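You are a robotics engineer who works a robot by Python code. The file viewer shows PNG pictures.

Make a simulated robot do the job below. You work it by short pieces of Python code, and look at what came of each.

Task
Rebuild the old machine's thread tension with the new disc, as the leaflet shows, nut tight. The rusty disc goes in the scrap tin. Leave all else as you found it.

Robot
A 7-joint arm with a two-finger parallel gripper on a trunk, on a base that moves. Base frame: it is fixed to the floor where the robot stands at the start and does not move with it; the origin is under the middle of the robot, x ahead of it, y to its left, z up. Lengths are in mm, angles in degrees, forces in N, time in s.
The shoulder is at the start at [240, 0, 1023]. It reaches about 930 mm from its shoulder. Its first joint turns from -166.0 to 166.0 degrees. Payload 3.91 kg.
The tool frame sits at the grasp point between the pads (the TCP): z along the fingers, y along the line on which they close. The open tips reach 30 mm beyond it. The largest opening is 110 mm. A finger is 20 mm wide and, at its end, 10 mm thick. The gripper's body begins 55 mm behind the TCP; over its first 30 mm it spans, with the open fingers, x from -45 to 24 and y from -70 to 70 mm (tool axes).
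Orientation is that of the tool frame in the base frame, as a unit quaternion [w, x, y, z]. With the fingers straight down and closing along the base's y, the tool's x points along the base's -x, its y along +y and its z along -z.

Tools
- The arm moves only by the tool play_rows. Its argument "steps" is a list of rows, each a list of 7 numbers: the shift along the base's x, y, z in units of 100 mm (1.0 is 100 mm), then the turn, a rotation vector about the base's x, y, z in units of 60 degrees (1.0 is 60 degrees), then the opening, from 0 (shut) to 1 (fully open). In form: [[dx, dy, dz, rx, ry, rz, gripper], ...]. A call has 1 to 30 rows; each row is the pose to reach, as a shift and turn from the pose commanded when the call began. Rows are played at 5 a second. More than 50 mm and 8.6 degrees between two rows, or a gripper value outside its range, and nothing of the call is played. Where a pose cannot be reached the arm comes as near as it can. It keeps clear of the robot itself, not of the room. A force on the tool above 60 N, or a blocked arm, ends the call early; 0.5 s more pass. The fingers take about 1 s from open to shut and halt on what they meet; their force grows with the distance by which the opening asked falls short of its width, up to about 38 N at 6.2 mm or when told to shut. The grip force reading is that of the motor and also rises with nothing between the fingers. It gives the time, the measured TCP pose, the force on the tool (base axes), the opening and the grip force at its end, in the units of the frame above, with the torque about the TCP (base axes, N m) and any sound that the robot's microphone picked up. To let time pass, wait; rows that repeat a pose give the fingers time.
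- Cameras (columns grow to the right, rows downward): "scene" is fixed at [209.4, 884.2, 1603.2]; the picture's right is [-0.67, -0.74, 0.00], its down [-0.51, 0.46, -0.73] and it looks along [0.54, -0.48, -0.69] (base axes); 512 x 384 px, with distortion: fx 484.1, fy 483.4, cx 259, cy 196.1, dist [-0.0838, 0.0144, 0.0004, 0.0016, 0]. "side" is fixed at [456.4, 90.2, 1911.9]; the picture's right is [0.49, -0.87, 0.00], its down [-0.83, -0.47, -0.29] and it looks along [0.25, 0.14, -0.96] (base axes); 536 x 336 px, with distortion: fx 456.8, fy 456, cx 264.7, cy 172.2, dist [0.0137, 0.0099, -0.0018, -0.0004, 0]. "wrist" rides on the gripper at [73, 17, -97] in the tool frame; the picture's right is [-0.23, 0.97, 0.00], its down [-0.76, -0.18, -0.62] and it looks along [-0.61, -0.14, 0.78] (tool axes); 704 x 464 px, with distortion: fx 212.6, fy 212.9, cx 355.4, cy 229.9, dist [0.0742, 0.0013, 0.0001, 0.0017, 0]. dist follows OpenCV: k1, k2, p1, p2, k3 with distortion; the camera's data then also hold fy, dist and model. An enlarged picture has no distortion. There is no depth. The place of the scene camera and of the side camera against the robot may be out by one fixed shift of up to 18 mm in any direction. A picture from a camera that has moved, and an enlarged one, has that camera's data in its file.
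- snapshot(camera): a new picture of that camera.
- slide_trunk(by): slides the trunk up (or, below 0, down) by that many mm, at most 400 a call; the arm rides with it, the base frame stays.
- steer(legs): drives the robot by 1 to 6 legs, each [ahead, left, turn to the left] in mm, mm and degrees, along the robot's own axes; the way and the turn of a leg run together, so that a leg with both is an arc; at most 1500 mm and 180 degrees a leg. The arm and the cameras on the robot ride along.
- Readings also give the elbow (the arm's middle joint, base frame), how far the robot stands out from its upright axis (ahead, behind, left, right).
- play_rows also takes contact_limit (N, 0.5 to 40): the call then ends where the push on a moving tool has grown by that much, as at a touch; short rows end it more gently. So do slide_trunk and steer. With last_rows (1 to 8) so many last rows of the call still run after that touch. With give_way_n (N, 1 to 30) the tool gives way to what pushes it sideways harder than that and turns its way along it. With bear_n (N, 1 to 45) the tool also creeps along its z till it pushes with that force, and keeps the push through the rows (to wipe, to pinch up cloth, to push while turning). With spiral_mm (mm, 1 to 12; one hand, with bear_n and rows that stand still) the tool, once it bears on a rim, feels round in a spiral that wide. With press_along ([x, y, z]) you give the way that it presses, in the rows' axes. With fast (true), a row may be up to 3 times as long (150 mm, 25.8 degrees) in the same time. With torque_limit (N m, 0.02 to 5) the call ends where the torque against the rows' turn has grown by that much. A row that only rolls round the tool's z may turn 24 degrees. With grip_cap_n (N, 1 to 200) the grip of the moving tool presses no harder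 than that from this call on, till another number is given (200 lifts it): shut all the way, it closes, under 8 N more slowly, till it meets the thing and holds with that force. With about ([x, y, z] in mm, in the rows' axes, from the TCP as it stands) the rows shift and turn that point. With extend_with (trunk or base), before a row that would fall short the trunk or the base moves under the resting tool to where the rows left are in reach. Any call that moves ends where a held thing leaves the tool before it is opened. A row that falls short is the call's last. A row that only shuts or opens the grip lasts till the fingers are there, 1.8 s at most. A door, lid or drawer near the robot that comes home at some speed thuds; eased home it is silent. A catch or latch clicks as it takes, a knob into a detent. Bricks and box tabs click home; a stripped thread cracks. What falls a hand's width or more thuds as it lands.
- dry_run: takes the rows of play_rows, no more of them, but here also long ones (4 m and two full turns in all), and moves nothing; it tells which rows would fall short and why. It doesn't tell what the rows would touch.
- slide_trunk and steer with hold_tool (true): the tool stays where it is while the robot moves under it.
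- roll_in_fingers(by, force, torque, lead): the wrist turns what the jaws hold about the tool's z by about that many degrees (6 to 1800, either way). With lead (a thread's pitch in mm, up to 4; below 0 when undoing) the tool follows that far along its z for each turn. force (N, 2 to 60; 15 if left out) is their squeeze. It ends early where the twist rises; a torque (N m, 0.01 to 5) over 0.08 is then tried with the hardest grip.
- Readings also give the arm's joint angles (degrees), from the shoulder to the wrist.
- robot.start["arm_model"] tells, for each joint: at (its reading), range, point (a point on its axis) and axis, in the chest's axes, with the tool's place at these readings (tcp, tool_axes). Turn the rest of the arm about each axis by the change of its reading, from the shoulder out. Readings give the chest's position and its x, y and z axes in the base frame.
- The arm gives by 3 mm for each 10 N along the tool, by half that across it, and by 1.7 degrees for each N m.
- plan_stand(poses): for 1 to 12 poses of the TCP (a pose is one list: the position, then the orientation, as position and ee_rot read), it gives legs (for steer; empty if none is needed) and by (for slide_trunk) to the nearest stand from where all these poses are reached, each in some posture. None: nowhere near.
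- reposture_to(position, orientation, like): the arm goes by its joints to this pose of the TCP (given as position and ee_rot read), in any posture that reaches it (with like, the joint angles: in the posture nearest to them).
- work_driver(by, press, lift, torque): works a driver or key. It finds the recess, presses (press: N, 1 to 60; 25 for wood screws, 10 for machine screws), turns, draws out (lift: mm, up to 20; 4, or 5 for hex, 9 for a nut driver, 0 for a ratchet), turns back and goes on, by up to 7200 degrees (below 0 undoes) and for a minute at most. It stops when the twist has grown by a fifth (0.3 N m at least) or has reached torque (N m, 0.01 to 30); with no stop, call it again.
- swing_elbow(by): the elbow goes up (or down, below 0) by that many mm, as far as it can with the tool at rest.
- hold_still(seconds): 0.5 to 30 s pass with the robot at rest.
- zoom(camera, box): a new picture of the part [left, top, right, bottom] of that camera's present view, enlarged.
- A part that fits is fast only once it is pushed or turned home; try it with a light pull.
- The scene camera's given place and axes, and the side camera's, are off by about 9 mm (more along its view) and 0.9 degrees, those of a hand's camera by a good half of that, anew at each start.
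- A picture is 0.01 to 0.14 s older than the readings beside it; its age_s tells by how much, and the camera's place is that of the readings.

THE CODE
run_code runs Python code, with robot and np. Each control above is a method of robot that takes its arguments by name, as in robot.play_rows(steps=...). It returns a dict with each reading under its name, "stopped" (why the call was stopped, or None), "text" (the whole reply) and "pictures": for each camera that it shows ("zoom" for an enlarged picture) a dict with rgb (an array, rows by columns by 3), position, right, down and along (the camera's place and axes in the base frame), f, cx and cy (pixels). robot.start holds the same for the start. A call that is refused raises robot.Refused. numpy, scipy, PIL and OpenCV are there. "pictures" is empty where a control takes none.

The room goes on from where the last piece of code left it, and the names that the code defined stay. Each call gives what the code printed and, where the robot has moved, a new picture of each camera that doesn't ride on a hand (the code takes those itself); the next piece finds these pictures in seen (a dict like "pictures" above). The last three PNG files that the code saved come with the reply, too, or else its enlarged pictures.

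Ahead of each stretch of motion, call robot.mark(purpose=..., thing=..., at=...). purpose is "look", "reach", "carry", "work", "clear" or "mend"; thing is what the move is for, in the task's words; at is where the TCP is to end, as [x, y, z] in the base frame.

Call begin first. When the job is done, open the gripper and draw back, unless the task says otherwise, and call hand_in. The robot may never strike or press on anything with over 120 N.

Request:
begin()

```text
The code runs in /workdir/runs/start0.
clock: 0.0
position: [280.2, 372.2, 1072.3]
ee_rot: [0.001, 0.0, 1.0, 0.0]
contact_force: [-0.7, 0.5, 0.7]
wrist_torque: [0.0, -0.02, 0.0]
grip_width: 110.0
grip_force: 0.0
joint angles: [-24.9, 104.0, -58.0, 113.4, -62.6, 112.1, -32.2]
elbow: [541.1, 172.9, 1127.0]
trunk travel left (down, up): [-538.0, 145.0]
robot x, y, heading: [1.4, -1.4, 0.0]
stands out: [608.0, 340.0, 443.0, 340.0]
chest position: [139.0, -0.7, 1022.8]
chest axes: [[1.0, 0.0, 0.0], [0.0, 1.0, 0.0], [0.0, 0.0, 1.0]]
at 0 s; pictures: scene, side
```

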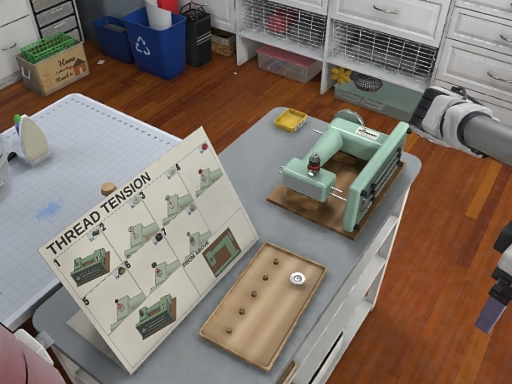

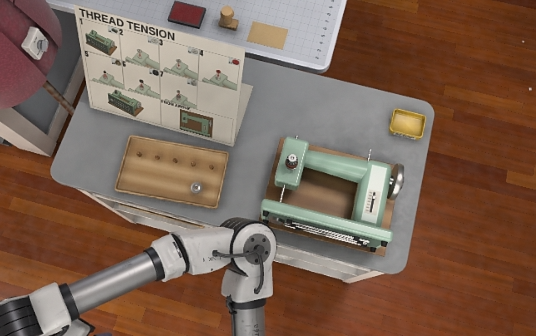

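```python
from PIL import Image
import cv2
print(robot.start.keys())
print(robot.start['text'])
print(robot.start['arm_model'])
def Z(cam, box, name=None):
    r = robot.zoom(camera=cam, box=box)
    p = r['pictures']['zoom']
    if name: Image.fromarray(p['rgb']).save(name)
    return p
p=Z('scene',[30,120,270,380],'a.png'); print(p['rgb'].shape, {k:v for k,v in p.items() if k!='rgb'})
p=Z('side',[70,0,260,150],'b.png')
```

```text
dict_keys(['stopped', 'text', 'clock', 'position', 'ee_rot', 'contact_force', 'wrist_torque', 'grip_width', 'grip_force', 'joint angles', 'elbow', 'trunk travel left (down, up)', 'robot x, y, heading', 'stands out', 'chest position', 'chest axes', 'pictures', 'arm_model'])
clock: 0.0
position: [280.2, 372.2, 1072.3]
ee_rot: [0.001, 0.0, 1.0, 0.0]
contact_force: [-0.7, 0.5, 0.7]
wrist_torque: [0.0, -0.02, 0.0]
grip_width: 110.0
grip_force: 0.0
joint angles: [-24.9, 104.0, -58.0, 113.4, -62.6, 112.1, -32.2]
elbow: [541.1, 172.9, 1127.0]
trunk travel left (down, up): [-538.0, 145.0]
robot x, y, heading: [1.4, -1.4, 0.0]
stands out: [608.0, 340.0, 443.0, 340.0]
chest position: [139.0, -0.7, 1022.8]
chest axes: [[1.0, 0.0, 0.0], [0.0, 1.0, 0.0], [0.0, 0.0, 1.0]]
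{'at': [-24.87, 104.03, -57.99, 113.41, -62.57, 112.06, -32.21], 'range': [[-164.0, 164.0], [-66.0, 124.0], [-147.0, 147.0], [2.0, 147.0], [-164.0, 164.0], [-115.0, 115.0], [-172.0, 172.0]], 'point': [[100.0, 0.0, 100.0], [100.0, 0.0, 0.0], [195.1, 44.1, 26.2], [400.2, 172.1, 105.4], [331.7, 252.3, 163.8], [139.8, 373.3, 255.7], [139.8, 373.3, 185.7]], 'axis': [[0.0, 0.0, -1.0], [0.4206, -0.9073, 0.0], [0.8802, 0.408, 0.2425], [0.0364, -0.5674, 0.8226], [-0.784, 0.4942, 0.3756], [-0.5332, -0.846, 0.0001], [-0.0001, 0.0, -1.0]], 'slides': [False, False, False, False, False, False, False], 'tcp': [139.8, 373.3, 50.7], 'tool_axes': [[-1.0, 0.0002, 0.0001], [0.0002, 1.0, 0.0], [-0.0001, 0.0, -1.0]]}
(384, 512, 3) {'position': array([ 209.4,  884.2, 1603.2]), 'right': array([-0.6676, -0.7445,  0.    ]), 'down': array([-0.5117,  0.4589, -0.7263]), 'along': array([ 0.5408, -0.4849, -0.6873]), 'f': 693.2, 'cx': 393.5, 'cy': 111.6, 'age_s': 0.091}
at 0 s; pictures: a.png, b.png
```

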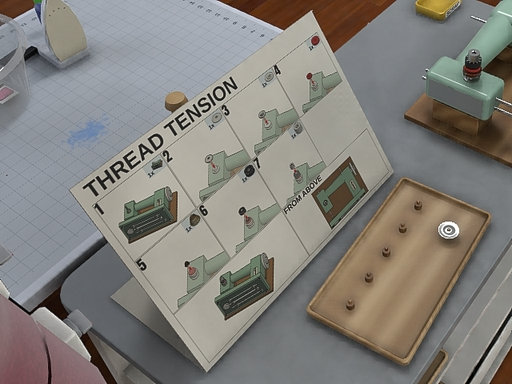

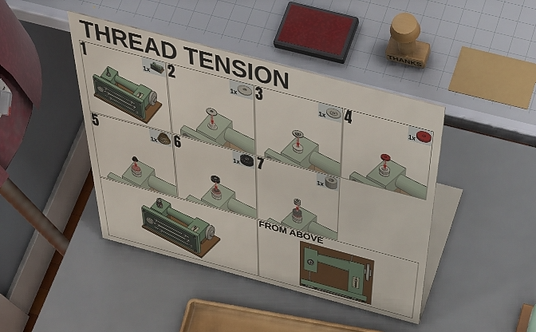

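```python
def ZZ(cam, cx, cy, w, s=2):
    W,H = (512,384) if cam=='scene' else ((536,336) if cam=='side' else (704,464))
    h=w*H/W
    p=Z(cam,[cx-w/2,cy-h/2,cx+w/2,cy+h/2])
    return p
def up(a,s=2): return cv2.resize(a,None,fx=s,fy=s,interpolation=cv2.INTER_CUBIC)
def sv(a,n): Image.fromarray(np.asarray(a).astype(np.uint8)).save(n)
a=ZZ('side',160,55,88); b=ZZ('side',140,85,88); c=ZZ('side',205,72,88)
sv(up(a['rgb']),'a.png');sv(up(b['rgb']),'b.png');sv(up(c['rgb']),'c.png')
```

```text
at 0 s; pictures: a.png, b.png, c.png
```

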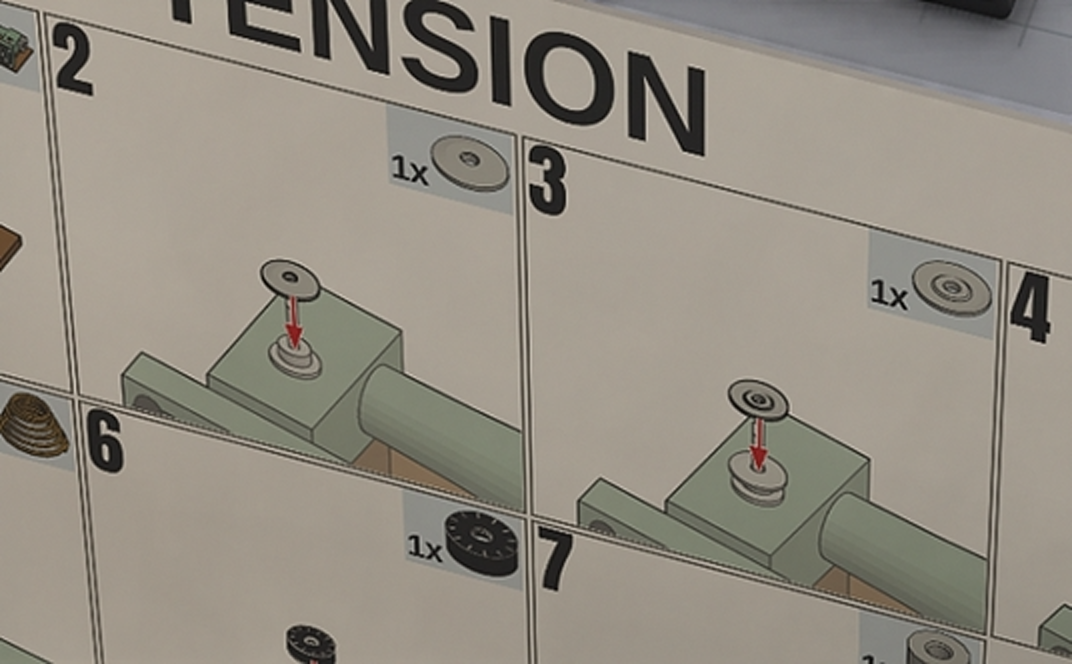

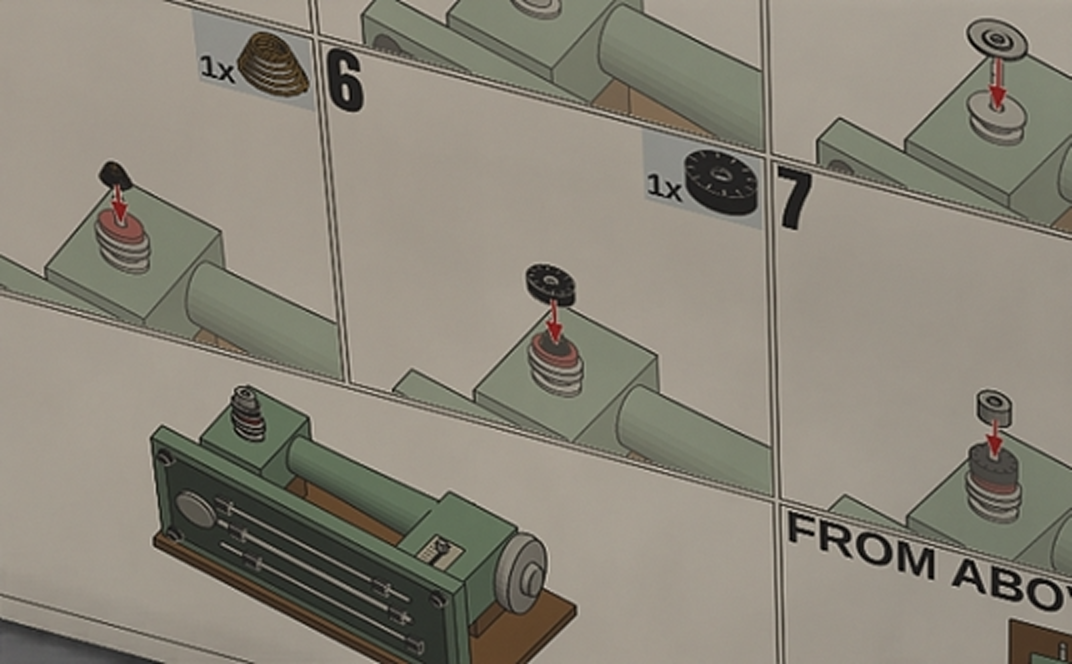

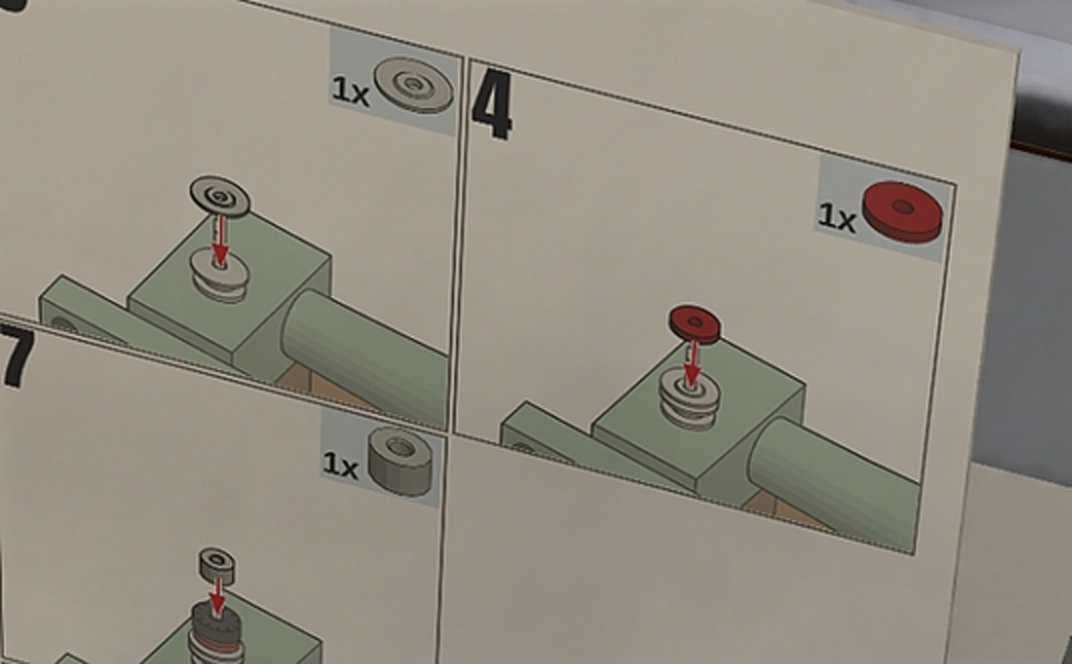

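```python
a=ZZ('scene',314,168,60); b=ZZ('side',292,162,60); c=ZZ('scene',280,282,84)
sv(up(a['rgb']),'a.png');sv(up(b['rgb']),'b.png');sv(up(c['rgb']),'c.png')
```

```text
at 0 s; pictures: a.png, b.png, c.png
```

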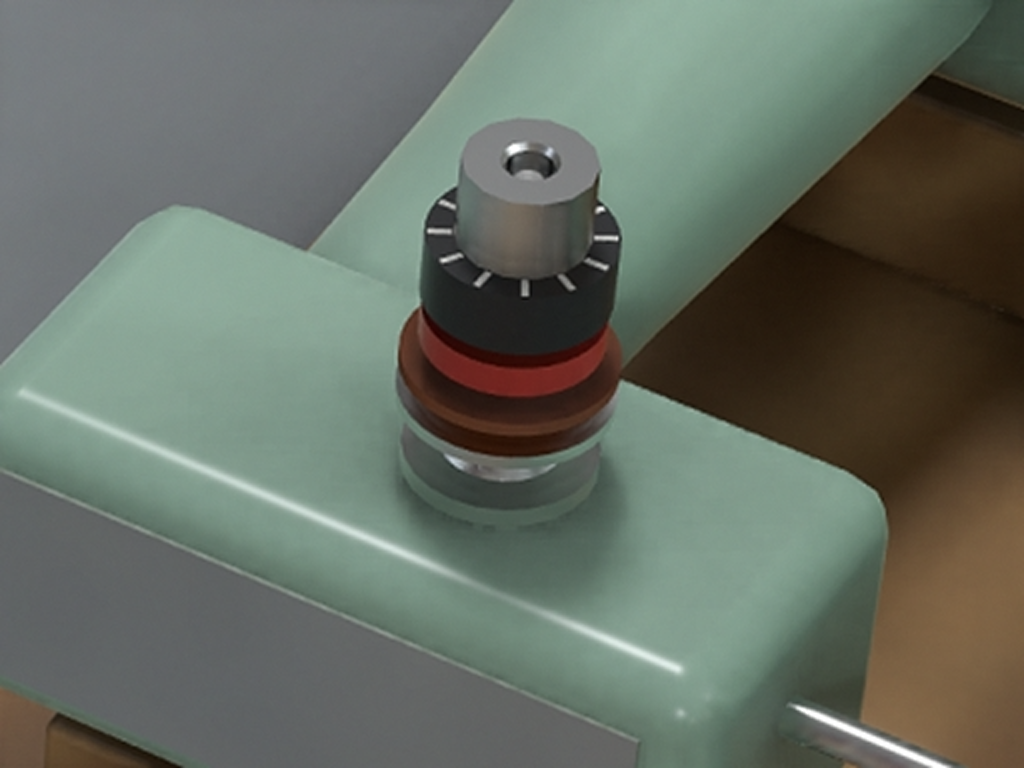

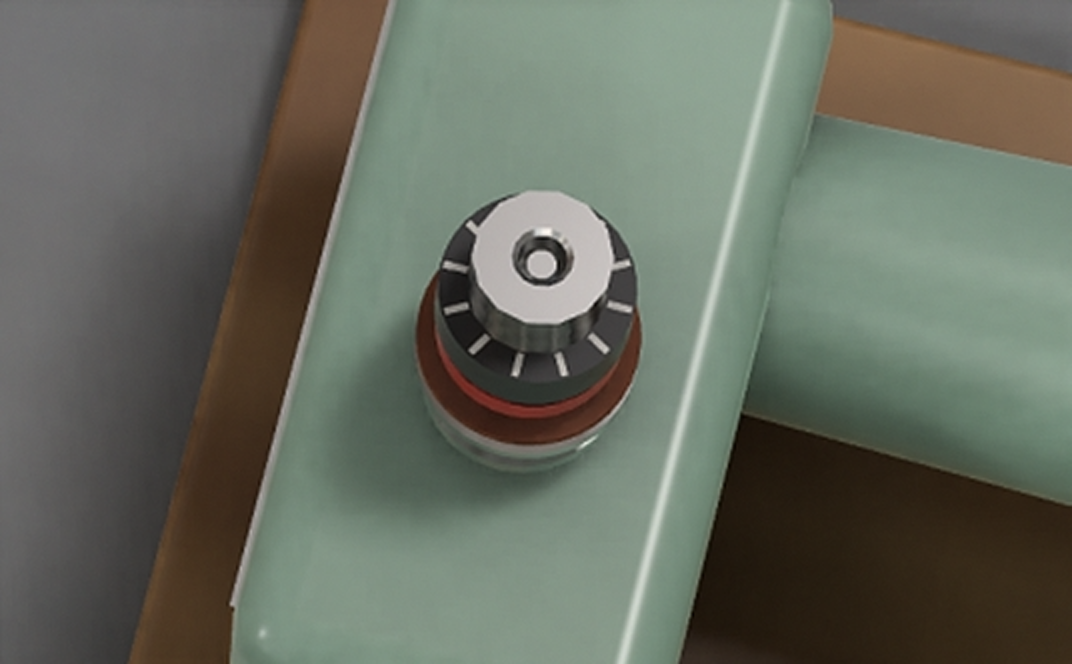

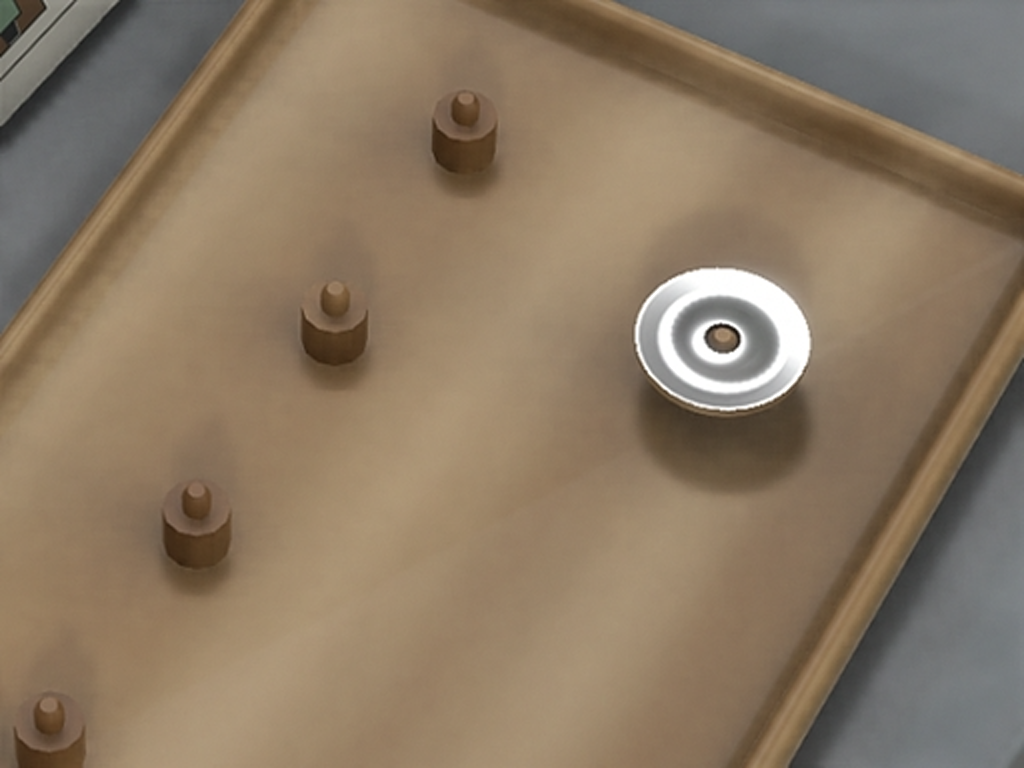

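```python
a=ZZ('scene',297,279,30); b=ZZ('side',196,187,30); c=ZZ('scene',314,166,36)
sv(up(a['rgb']),'a.png');sv(up(b['rgb']),'b.png');sv(up(c['rgb']),'c.png')
for p in (a,b,c): print({k:v for k,v in p.items() if k!='rgb'})
```

```text
{'position': array([ 209.4,  884.2, 1603.2]), 'right': array([-0.6676, -0.7445,  0.    ]), 'down': array([-0.5117,  0.4589, -0.7263]), 'along': array([ 0.5408, -0.4849, -0.6873]), 'f': 7213.9, 'cx': -311.8, 'cy': -1048.4, 'age_s': 0.091}
{'position': array([ 456.4,   90.2, 1911.9]), 'right': array([ 0.4909, -0.8712,  0.    ]), 'down': array([-0.8347, -0.4703, -0.2865]), 'along': array([ 0.2496,  0.1406, -0.9581]), 'f': 7012.6, 'cx': 1322.0, 'cy': -62.0, 'age_s': 0.096}
{'position': array([ 209.4,  884.2, 1603.2]), 'right': array([-0.6676, -0.7445,  0.    ]), 'down': array([-0.5117,  0.4589, -0.7263]), 'along': array([ 0.5408, -0.4849, -0.6873]), 'f': 6848.6, 'cx': -523.1, 'cy': 619.7, 'age_s': 0.091}
at 0 s; pictures: a.png, b.png, c.png
```

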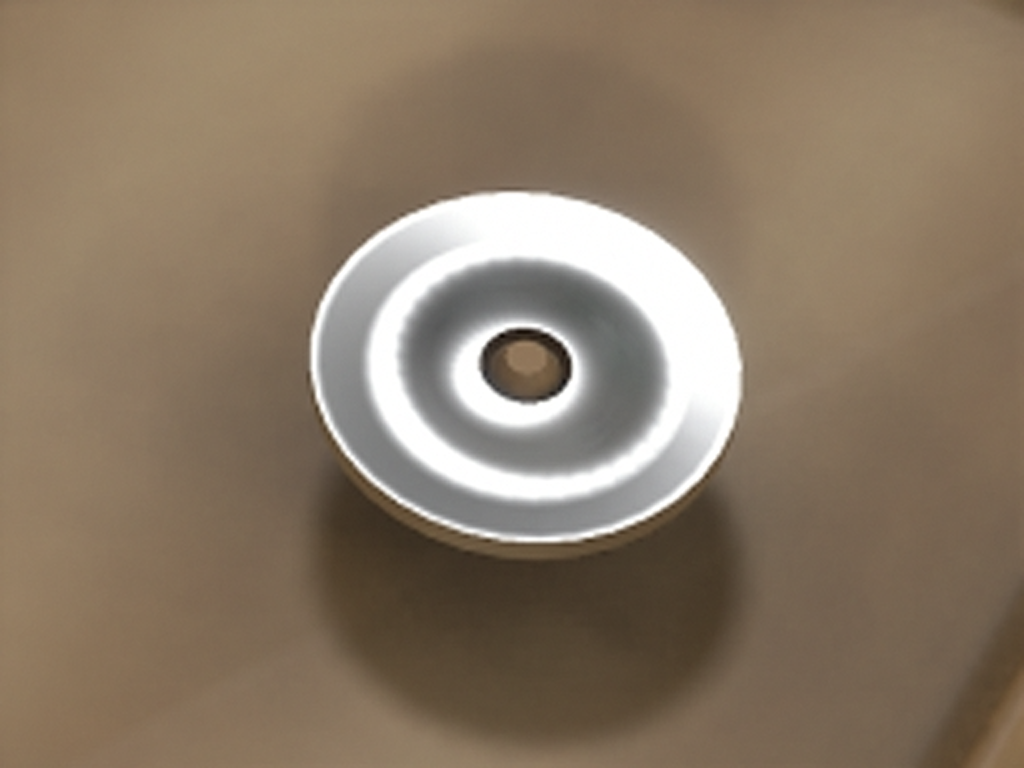

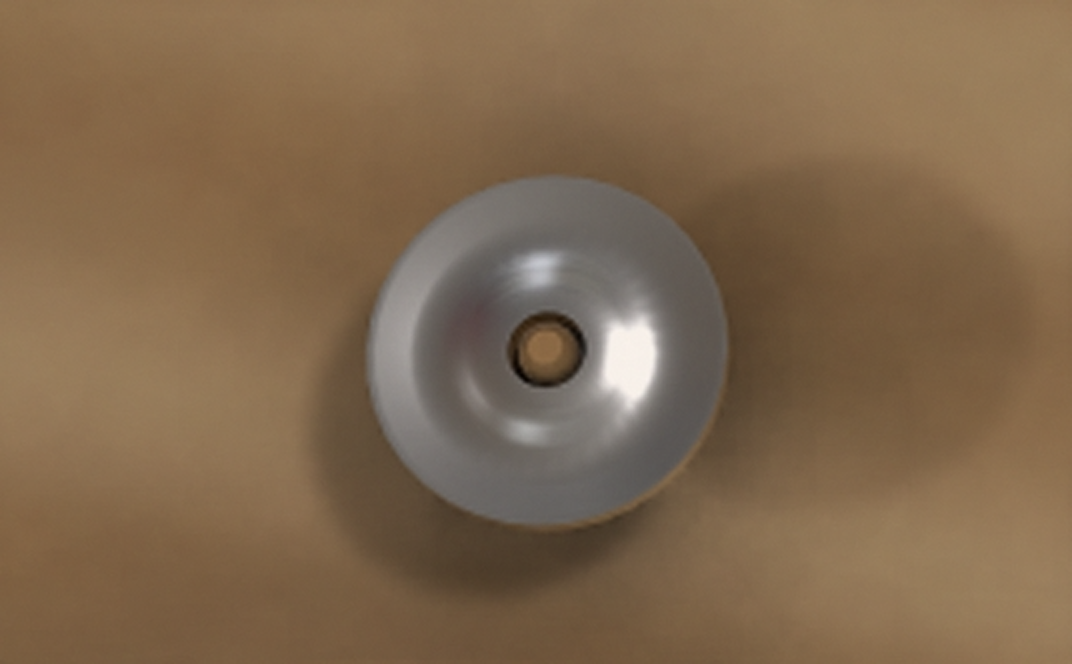

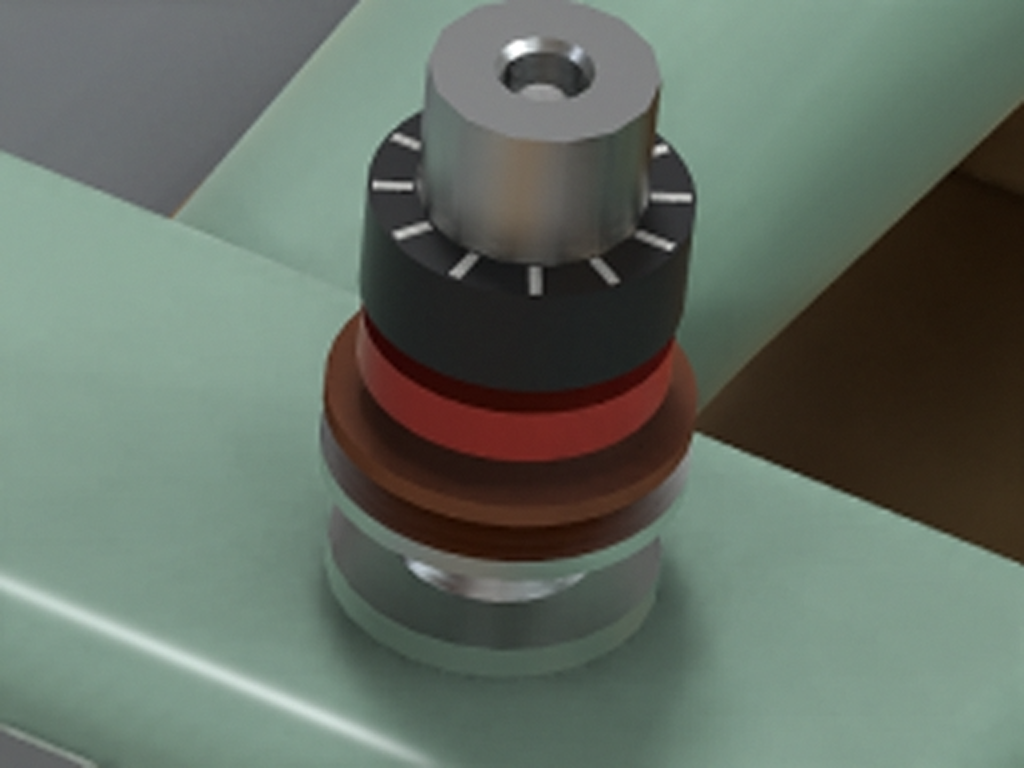

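```python
ims=[ZZ('side',x,y,22)['rgb'] for x,y in [(153.5,41),(193,51),(140,53),(178,63),(234,62),(218,74)]]
sv(np.vstack([np.hstack(ims[0:2]),np.hstack(ims[2:4]),np.hstack(ims[4:6])]),'a.png')
ims=[ZZ('side',x,y,22)['rgb'] for x,y in [(117,63),(106,75),(154,72),(141.5,85),(178,95),(116.5,92)]]
sv(np.vstack([np.hstack(ims[0:2]),np.hstack(ims[2:4]),np.hstack(ims[4:6])]),'b.png')
ims=[ZZ('side',x,y,60)['rgb'] for x,y in [(102,40),(196,120),(407,123),(126,102)]]
sv(np.vstack([np.hstack(ims[0:2]),np.hstack(ims[2:4])]),'c.png')
```

```text
at 0 s; pictures: a.png, b.png, c.png
```

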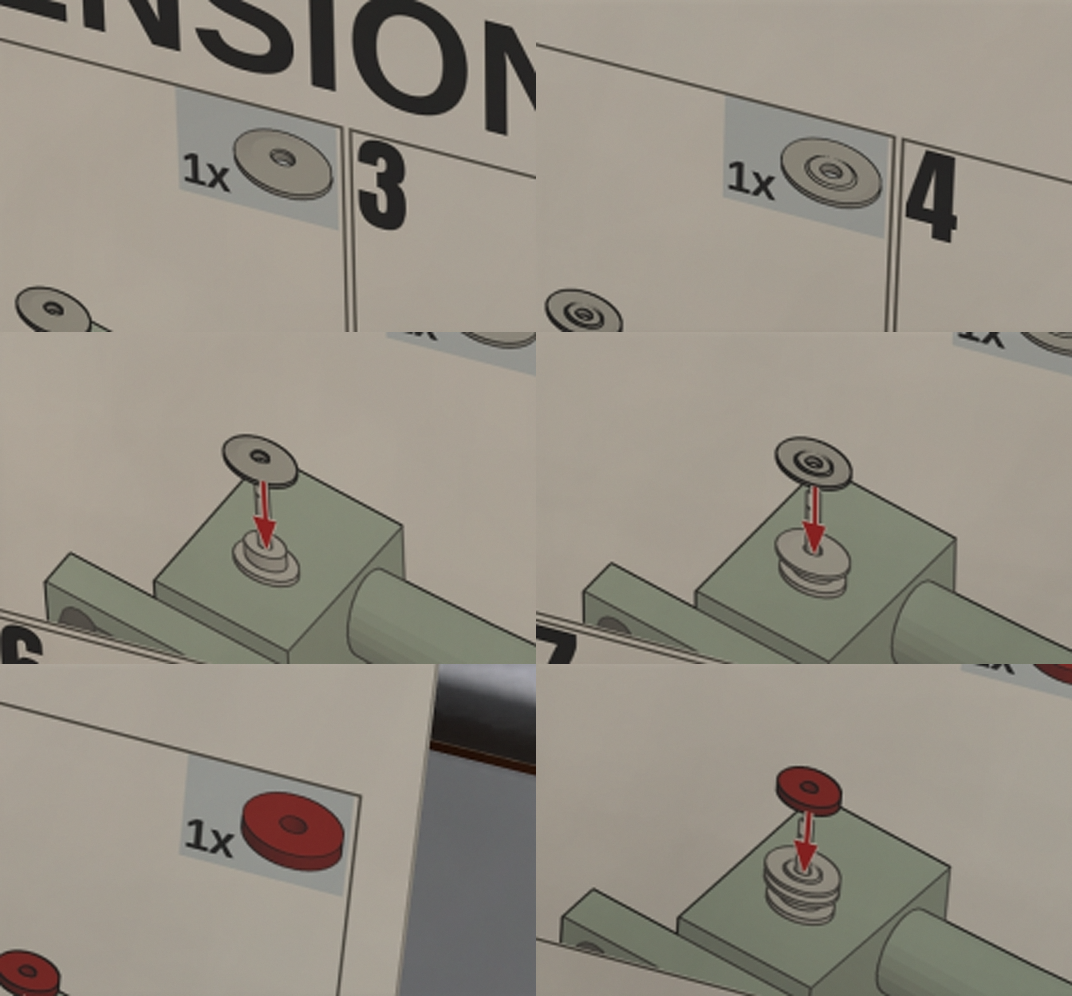

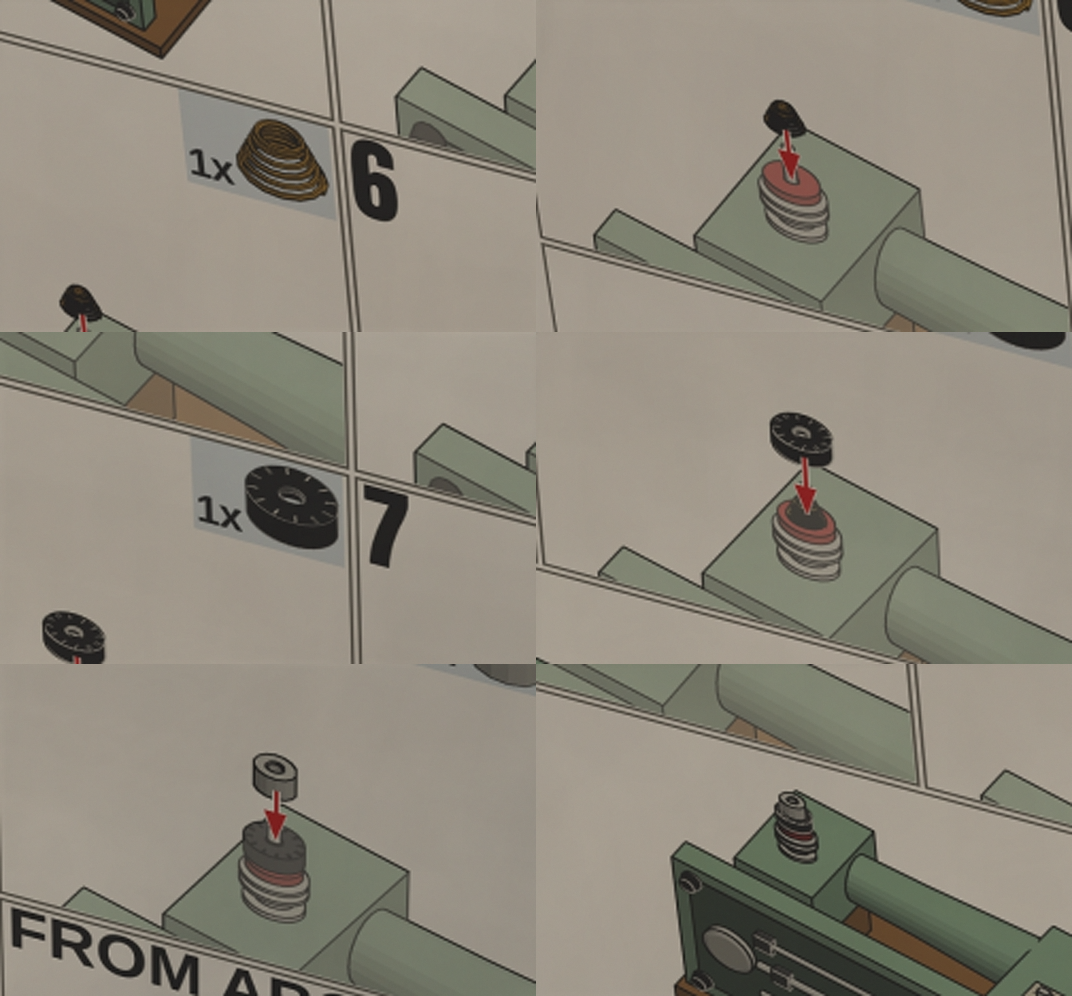

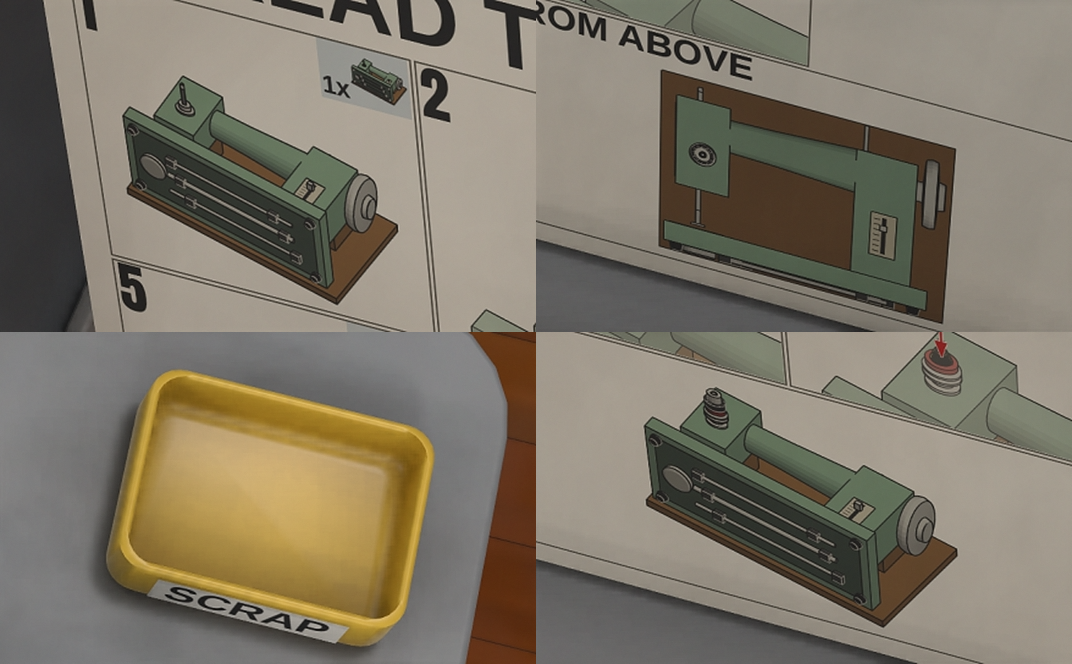

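```python
def ray(p,u,v):
    d=np.array(p['along'])+np.array(p['right'])*(u-p['cx'])/p['f']+np.array(p['down'])*(v-p['cy'])/p.get('fy',p['f'])
    return np.array(p['position'],float), d/np.linalg.norm(d)
def tri(rays):
    A=np.zeros((3,3));b=np.zeros(3)
    for o,d in rays:
        M=np.eye(3)-np.outer(d,d);A+=M;b+=M@o
    X=np.linalg.solve(A,b)
    return X,[float(np.linalg.norm(np.cross(X-o,d))) for o,d in rays]
def proj(p,X):
    d=np.array(X)-p['position']; z=d@p['along']
    return np.array([p['cx']+p['f']*(d@p['right'])/z,p['cy']+p['f']*(d@p['down'])/z])
def onz(r,z):
    o,d=r; return o+d*(z-o[2])/d[2]
np.set_printoptions(precision=2,suppress=True,linewidth=160)
S1=ZZ('scene',314,166,80); D1=ZZ('side',292,162,80)
S2=ZZ('scene',262,298,130); D2=ZZ('side',174,172,100)
sv(np.vstack([up(S1['rgb'])[:, :1024],up(D1['rgb'])[:,:1024]]),'a.png')
sv(up(S2['rgb']),'b.png');sv(up(D2['rgb']),'c.png')
w=robot.snapshot(camera='wrist')['pictures']['wrist']
print({k:v for k,v in w.items() if k!='rgb'})
```

```text
{'position': array([ 206.3,  390.1, 1171.5]), 'right': array([0.23, 0.97, 0.  ]), 'down': array([ 0.76, -0.18,  0.62]), 'along': array([ 0.61, -0.14, -0.78]), 'f': 212.6, 'cx': 355.4, 'cy': 229.9, 'fy': 212.9, 'dist': array([0.07, 0.  , 0.  , 0.  , 0.  ]), 'model': 'radial', 'age_s': 0.035}
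at 0 s; pictures: a.png, b.png, c.png
```

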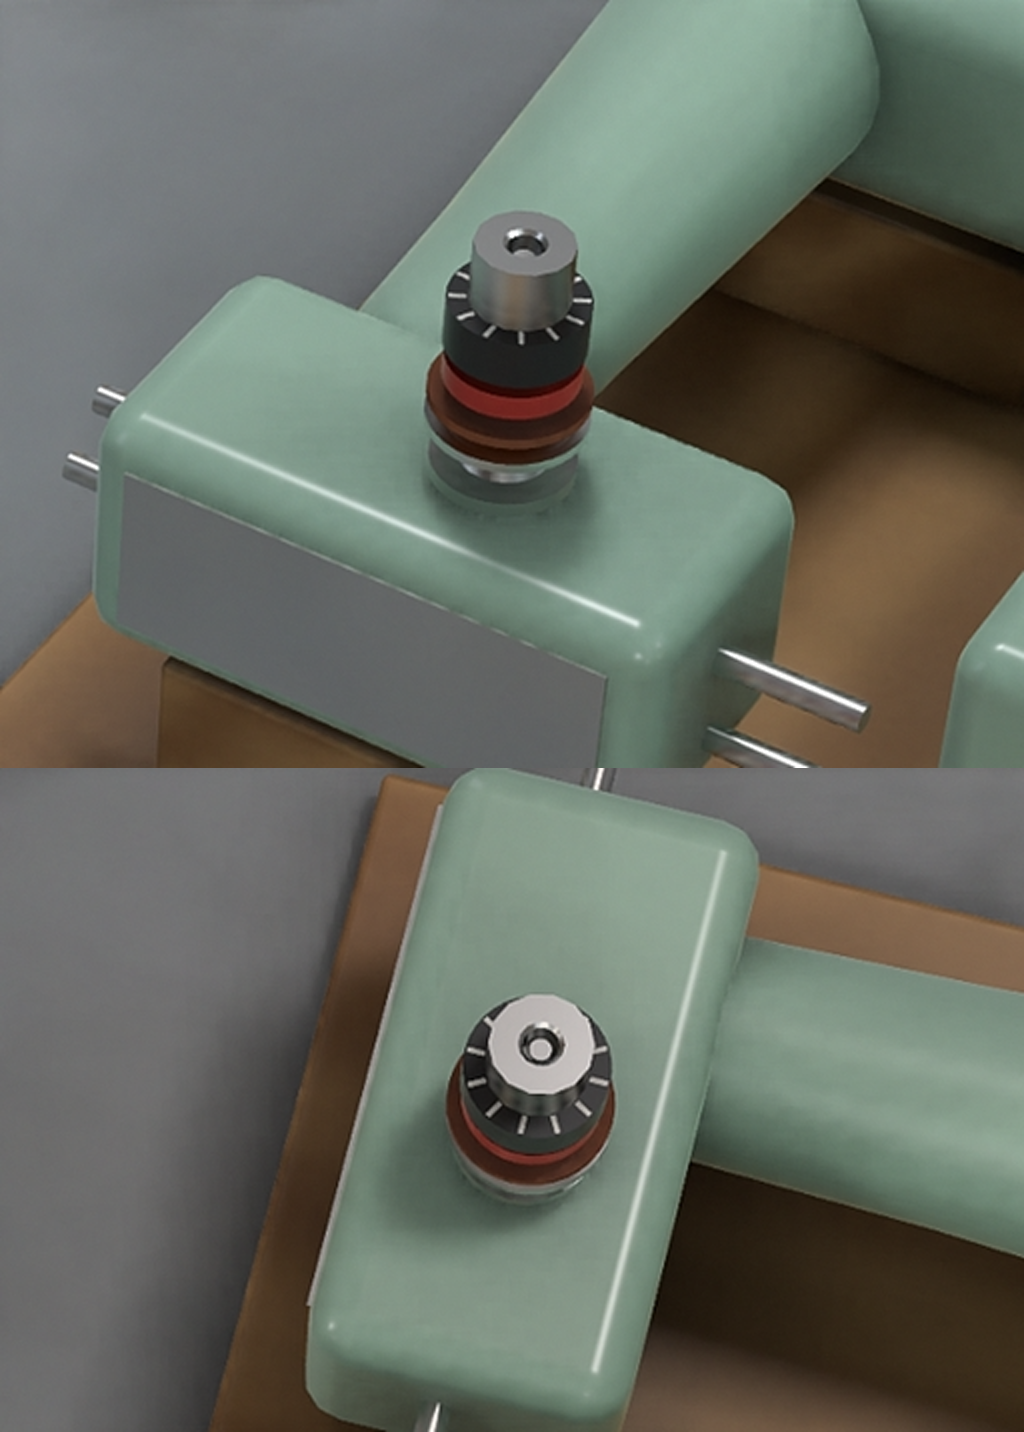

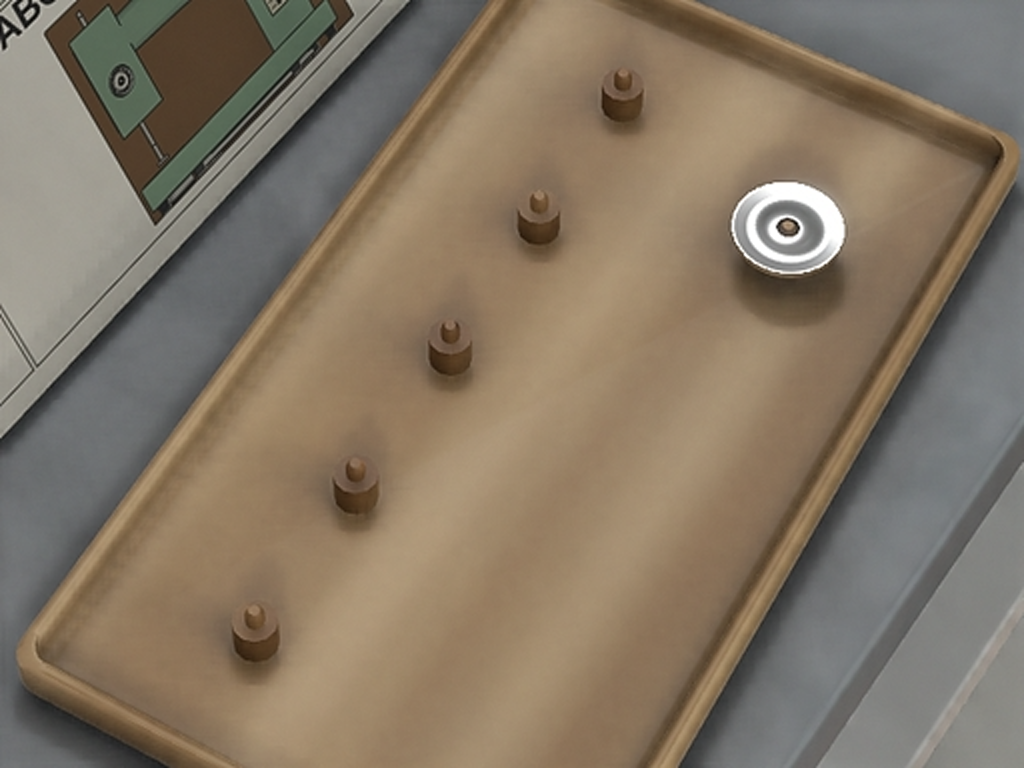

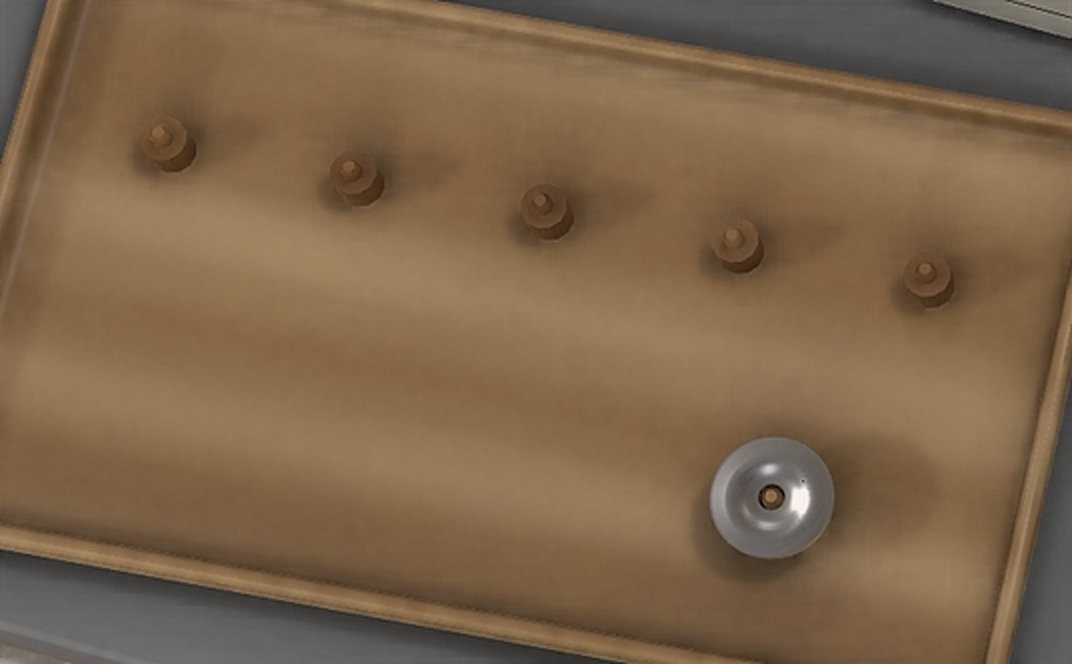

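```python
def r2(p,u,v,s=2): return ray(p,(u+.5)/s-.5,(v+.5)/s-.5)
nut,e=tri([r2(S1,525,243),r2(D1,541,1044-768)]);print('nut',nut,e)
sp=[(622,73),(539,196),(449,325),(355,462),(254,609),(788,224)]
dp=[(925,268),(732,235),(541,201),(349,167),(159,134),(770,496)]
pegs=[]
for s,d in zip(sp,dp):
    X,e=tri([r2(S2,*s),r2(D2,*d)]);pegs.append(X);print(X,e)
pegs=np.array(pegs);print(np.diff(pegs,axis=0), np.linalg.norm(np.diff(pegs,axis=0),axis=1))
def scale(p,X): return ((X-p['position'])@p['along'])/p['f']/2
print('nut d',105*scale(S1,nut),106*scale(D1,nut),'dial',148*scale(S1,nut),'disc',124*scale(D2,pegs[5]),'peg',46*scale(D2,pegs[0]))
sc=robot.start['pictures']['scene'];sd=robot.start['pictures']['side']
print('tin',tri([ray(sc,291,118),ray(sd,408,122)]))
print('leaflet top corners',tri([ray(sc,203,127),ray(sd,245,47)]),tri([ray(sc,35,249),ray(sd,74,6)]))
print('leaflet bottom corners',tri([ray(sc,258,236),ray(sd,233,146)]),tri([ray(sc,130,375),ray(sd,91,107)]))
sv(up(w['rgb']),'a.png')
g=ZZ('scene',450,280,120);sv(up(g['rgb']),'b.png')
```

```text
nut [780.41 198.88 901.34] [1.5737768037290831, 1.5737768037289064]
[701.75 392.84 752.96] [1.4232395163596714, 1.423239516359854]
[685.67 440.06 751.78] [1.335499554183432, 1.3354995541834076]
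[670.12 487.36 750.6 ] [1.0762809879052364, 1.076280987905243]
[654.03 534.77 750.25] [0.9991726309359098, 0.9991726309360192]
[638.12 582.22 749.1 ] [0.7984425198299397, 0.7984425198300307]
[631.96 395.4  752.75] [1.869458222648185, 1.8694582226482723]
[[ -16.08   47.22   -1.18]
 [ -15.55   47.3    -1.18]
 [ -16.09   47.41   -0.34]
 [ -15.9    47.45   -1.15]
 [  -6.17 -186.82    3.64]] [ 49.9   49.8   50.07  50.06 186.96]
nut d 19.160006545724308 18.719099424577823 dial 27.006485416830454 disc 30.6990975228398 peg 11.54872794885276
tin (array([1066.56,  -11.33,  764.15]), [3.483891340407916, 3.483891340407771])
leaflet top corners (array([ 926.16,  405.9 , 1002.21]), [3.555451711298155, 3.555451711298067]) (array([ 830.21,  812.72, 1001.21]), [1.8014993196618856, 1.801499319661882])
leaflet bottom corners (array([783.  , 372.83, 745.5 ]), [0.223578386232132, 0.22357838623218126]) (array([688.72, 779.06, 739.08]), [0.8720225716947266, 0.8720225716947814])
at 0 s; pictures: a.png, b.png
```

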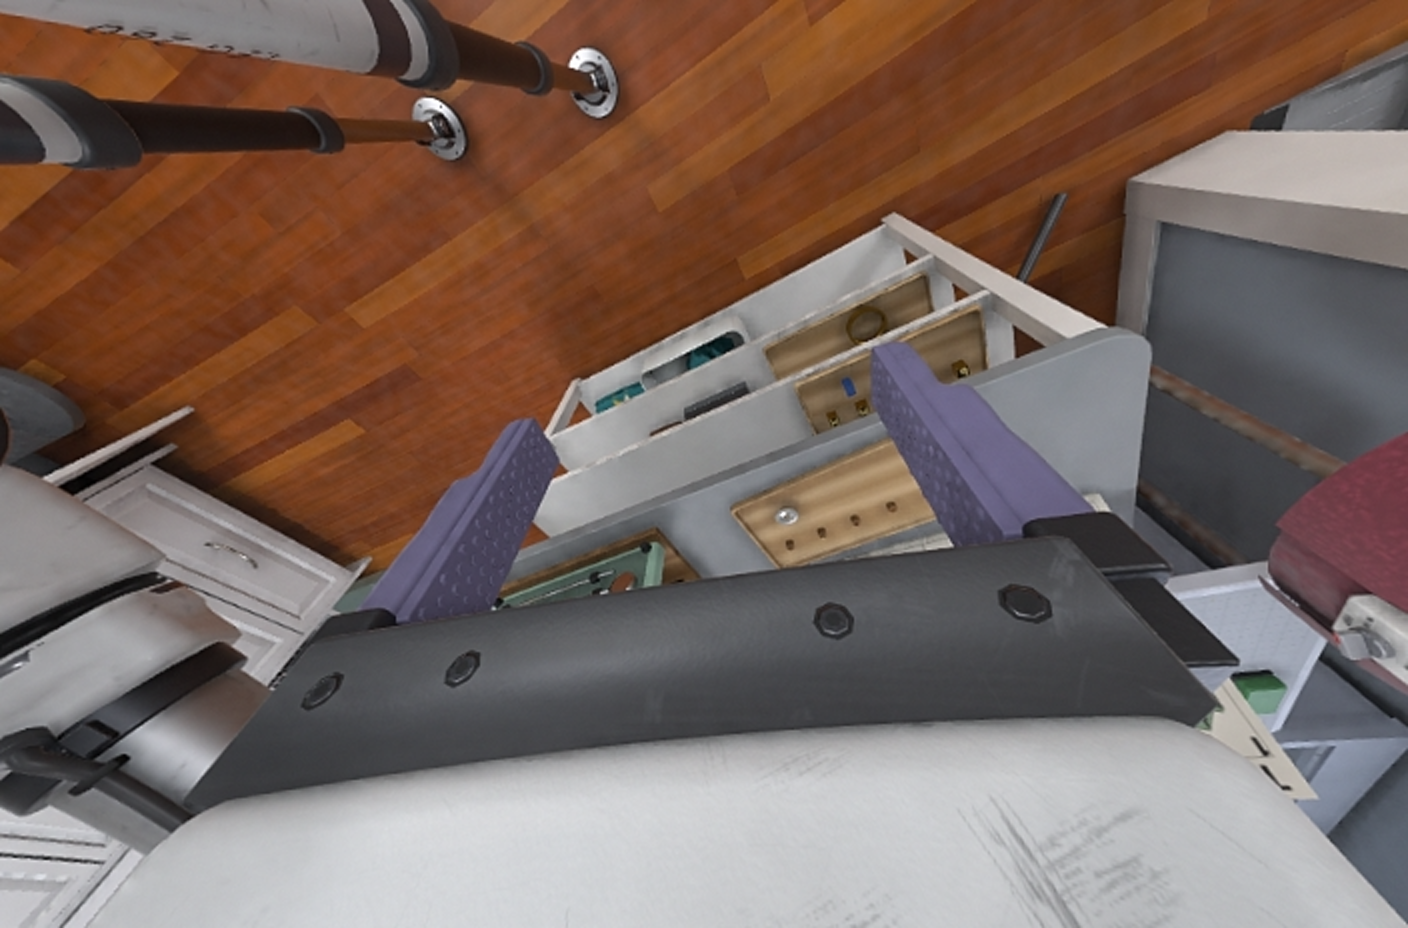

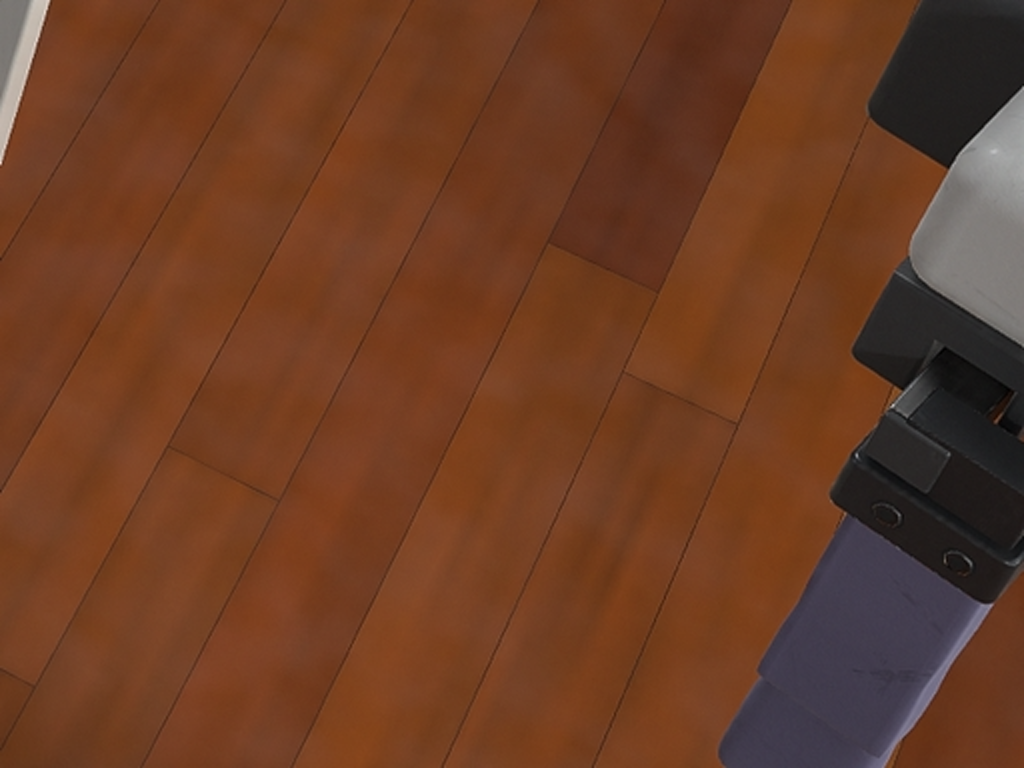

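```python
from scipy.spatial.transform import Rotation as Rot
R0=Rot.from_quat([0,1,0,0])
def q_of(R): x=R.as_quat(); return [x[3],x[0],x[1],x[2]]
def R_of(q): return Rot.from_quat([q[1],q[2],q[3],q[0]])
def Ryaw(a): return Rot.from_euler('z',a,degrees=True)*R0
P=[[780,199,920],[780,199,1000],[702,393,775],[654,535,775],[632,395,775],[1066,-11,775],[1066,-11,930]]
r=robot.plan_stand(poses=[p+q_of(Ryaw(0)) for p in P]);print(r['text'])
p0=np.array(robot.start['position'])
print(robot.dry_run(steps=[list((np.array(p)-p0)/100)+[0,0,0,1] for p in P])['text'])
for uv in [(50,172),(110,198),(380,274),(405,268),(435,108),(250,58)]: print(uv,onz(ray(sd,*uv),728))
print('bed top', tri([ray(sc,352,188),ray(sd,264,204)]), tri([ray(sc,404,123),ray(sd,390,234)]))
# heights in the stack from the scene camera (front edge of each ring)
S3=ZZ('scene',314,166,36)
def front_z(p,c,rad,v):
    h=(p['position']-c)[:2];h/=np.linalg.norm(h)
    zs=np.arange(c[2]-80,c[2]+20,.05)
    vs=np.array([proj(p,[*(c[:2]+rad*h),z])[1] for z in zs])
    return zs[np.argmin(abs(vs-((v+.5)/2-.5)))]
k=scale(S3,nut);print(k)
for n,rad,v in [('nut top',9.4,141),('nut bot',9.4,264),('dial top',13.4,295),('dial bot',13.4,392),('felt top',13.2,412),('felt bot',13.2,461),('rust top',15.5,508),('rust bot',15.5,526),('low top',15.5,561),('low bot',15.5,578),('flange top',14,650),('flange bot',14,674)]:
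    print(n, round(front_z(S3,nut,rad,v)-nut[2],1))
```

```text
legs: [[300.0, 0.0, 0.0]]
by: 0.0
would fall short: row 6, 7 (row 6: the arm is stretched; short by 147.0 mm and 0.0 degrees; no clear posture reaches the last pose from here; it does with the base 200.0 mm ahead and 0.0 to the left; with extend_with the robot looks for a place from which the rows are in reach)
(50, 172) [480.18 770.25 728.  ]
(110, 198) [500.3  587.22 728.  ]
(380, 274) [ 673.2  -123.27  728.  ]
(405, 268) [ 718.01 -172.3   728.  ]
(435, 108) [1166.06  -61.99  728.  ]
(250, 58) [1047.91  472.77  728.  ]
bed top (array([657.98, 205.46, 882.43]), [0.9752682306658433, 0.9752682306658627]) (array([731.02, -77.43, 888.52]), [3.820899781563139, 3.820899781563195])
0.08202452242726326
nut top -1.2
nut bot -14.2
dial top -14.2
dial bot -24.5
felt top -26.9
felt bot -32.2
rust top -35.3
rust bot -37.3
low top -41.1
low bot -43.0
flange top -52.2
flange bot -54.9
at 0 s; pictures: scene, side, 037_zoom.png
```

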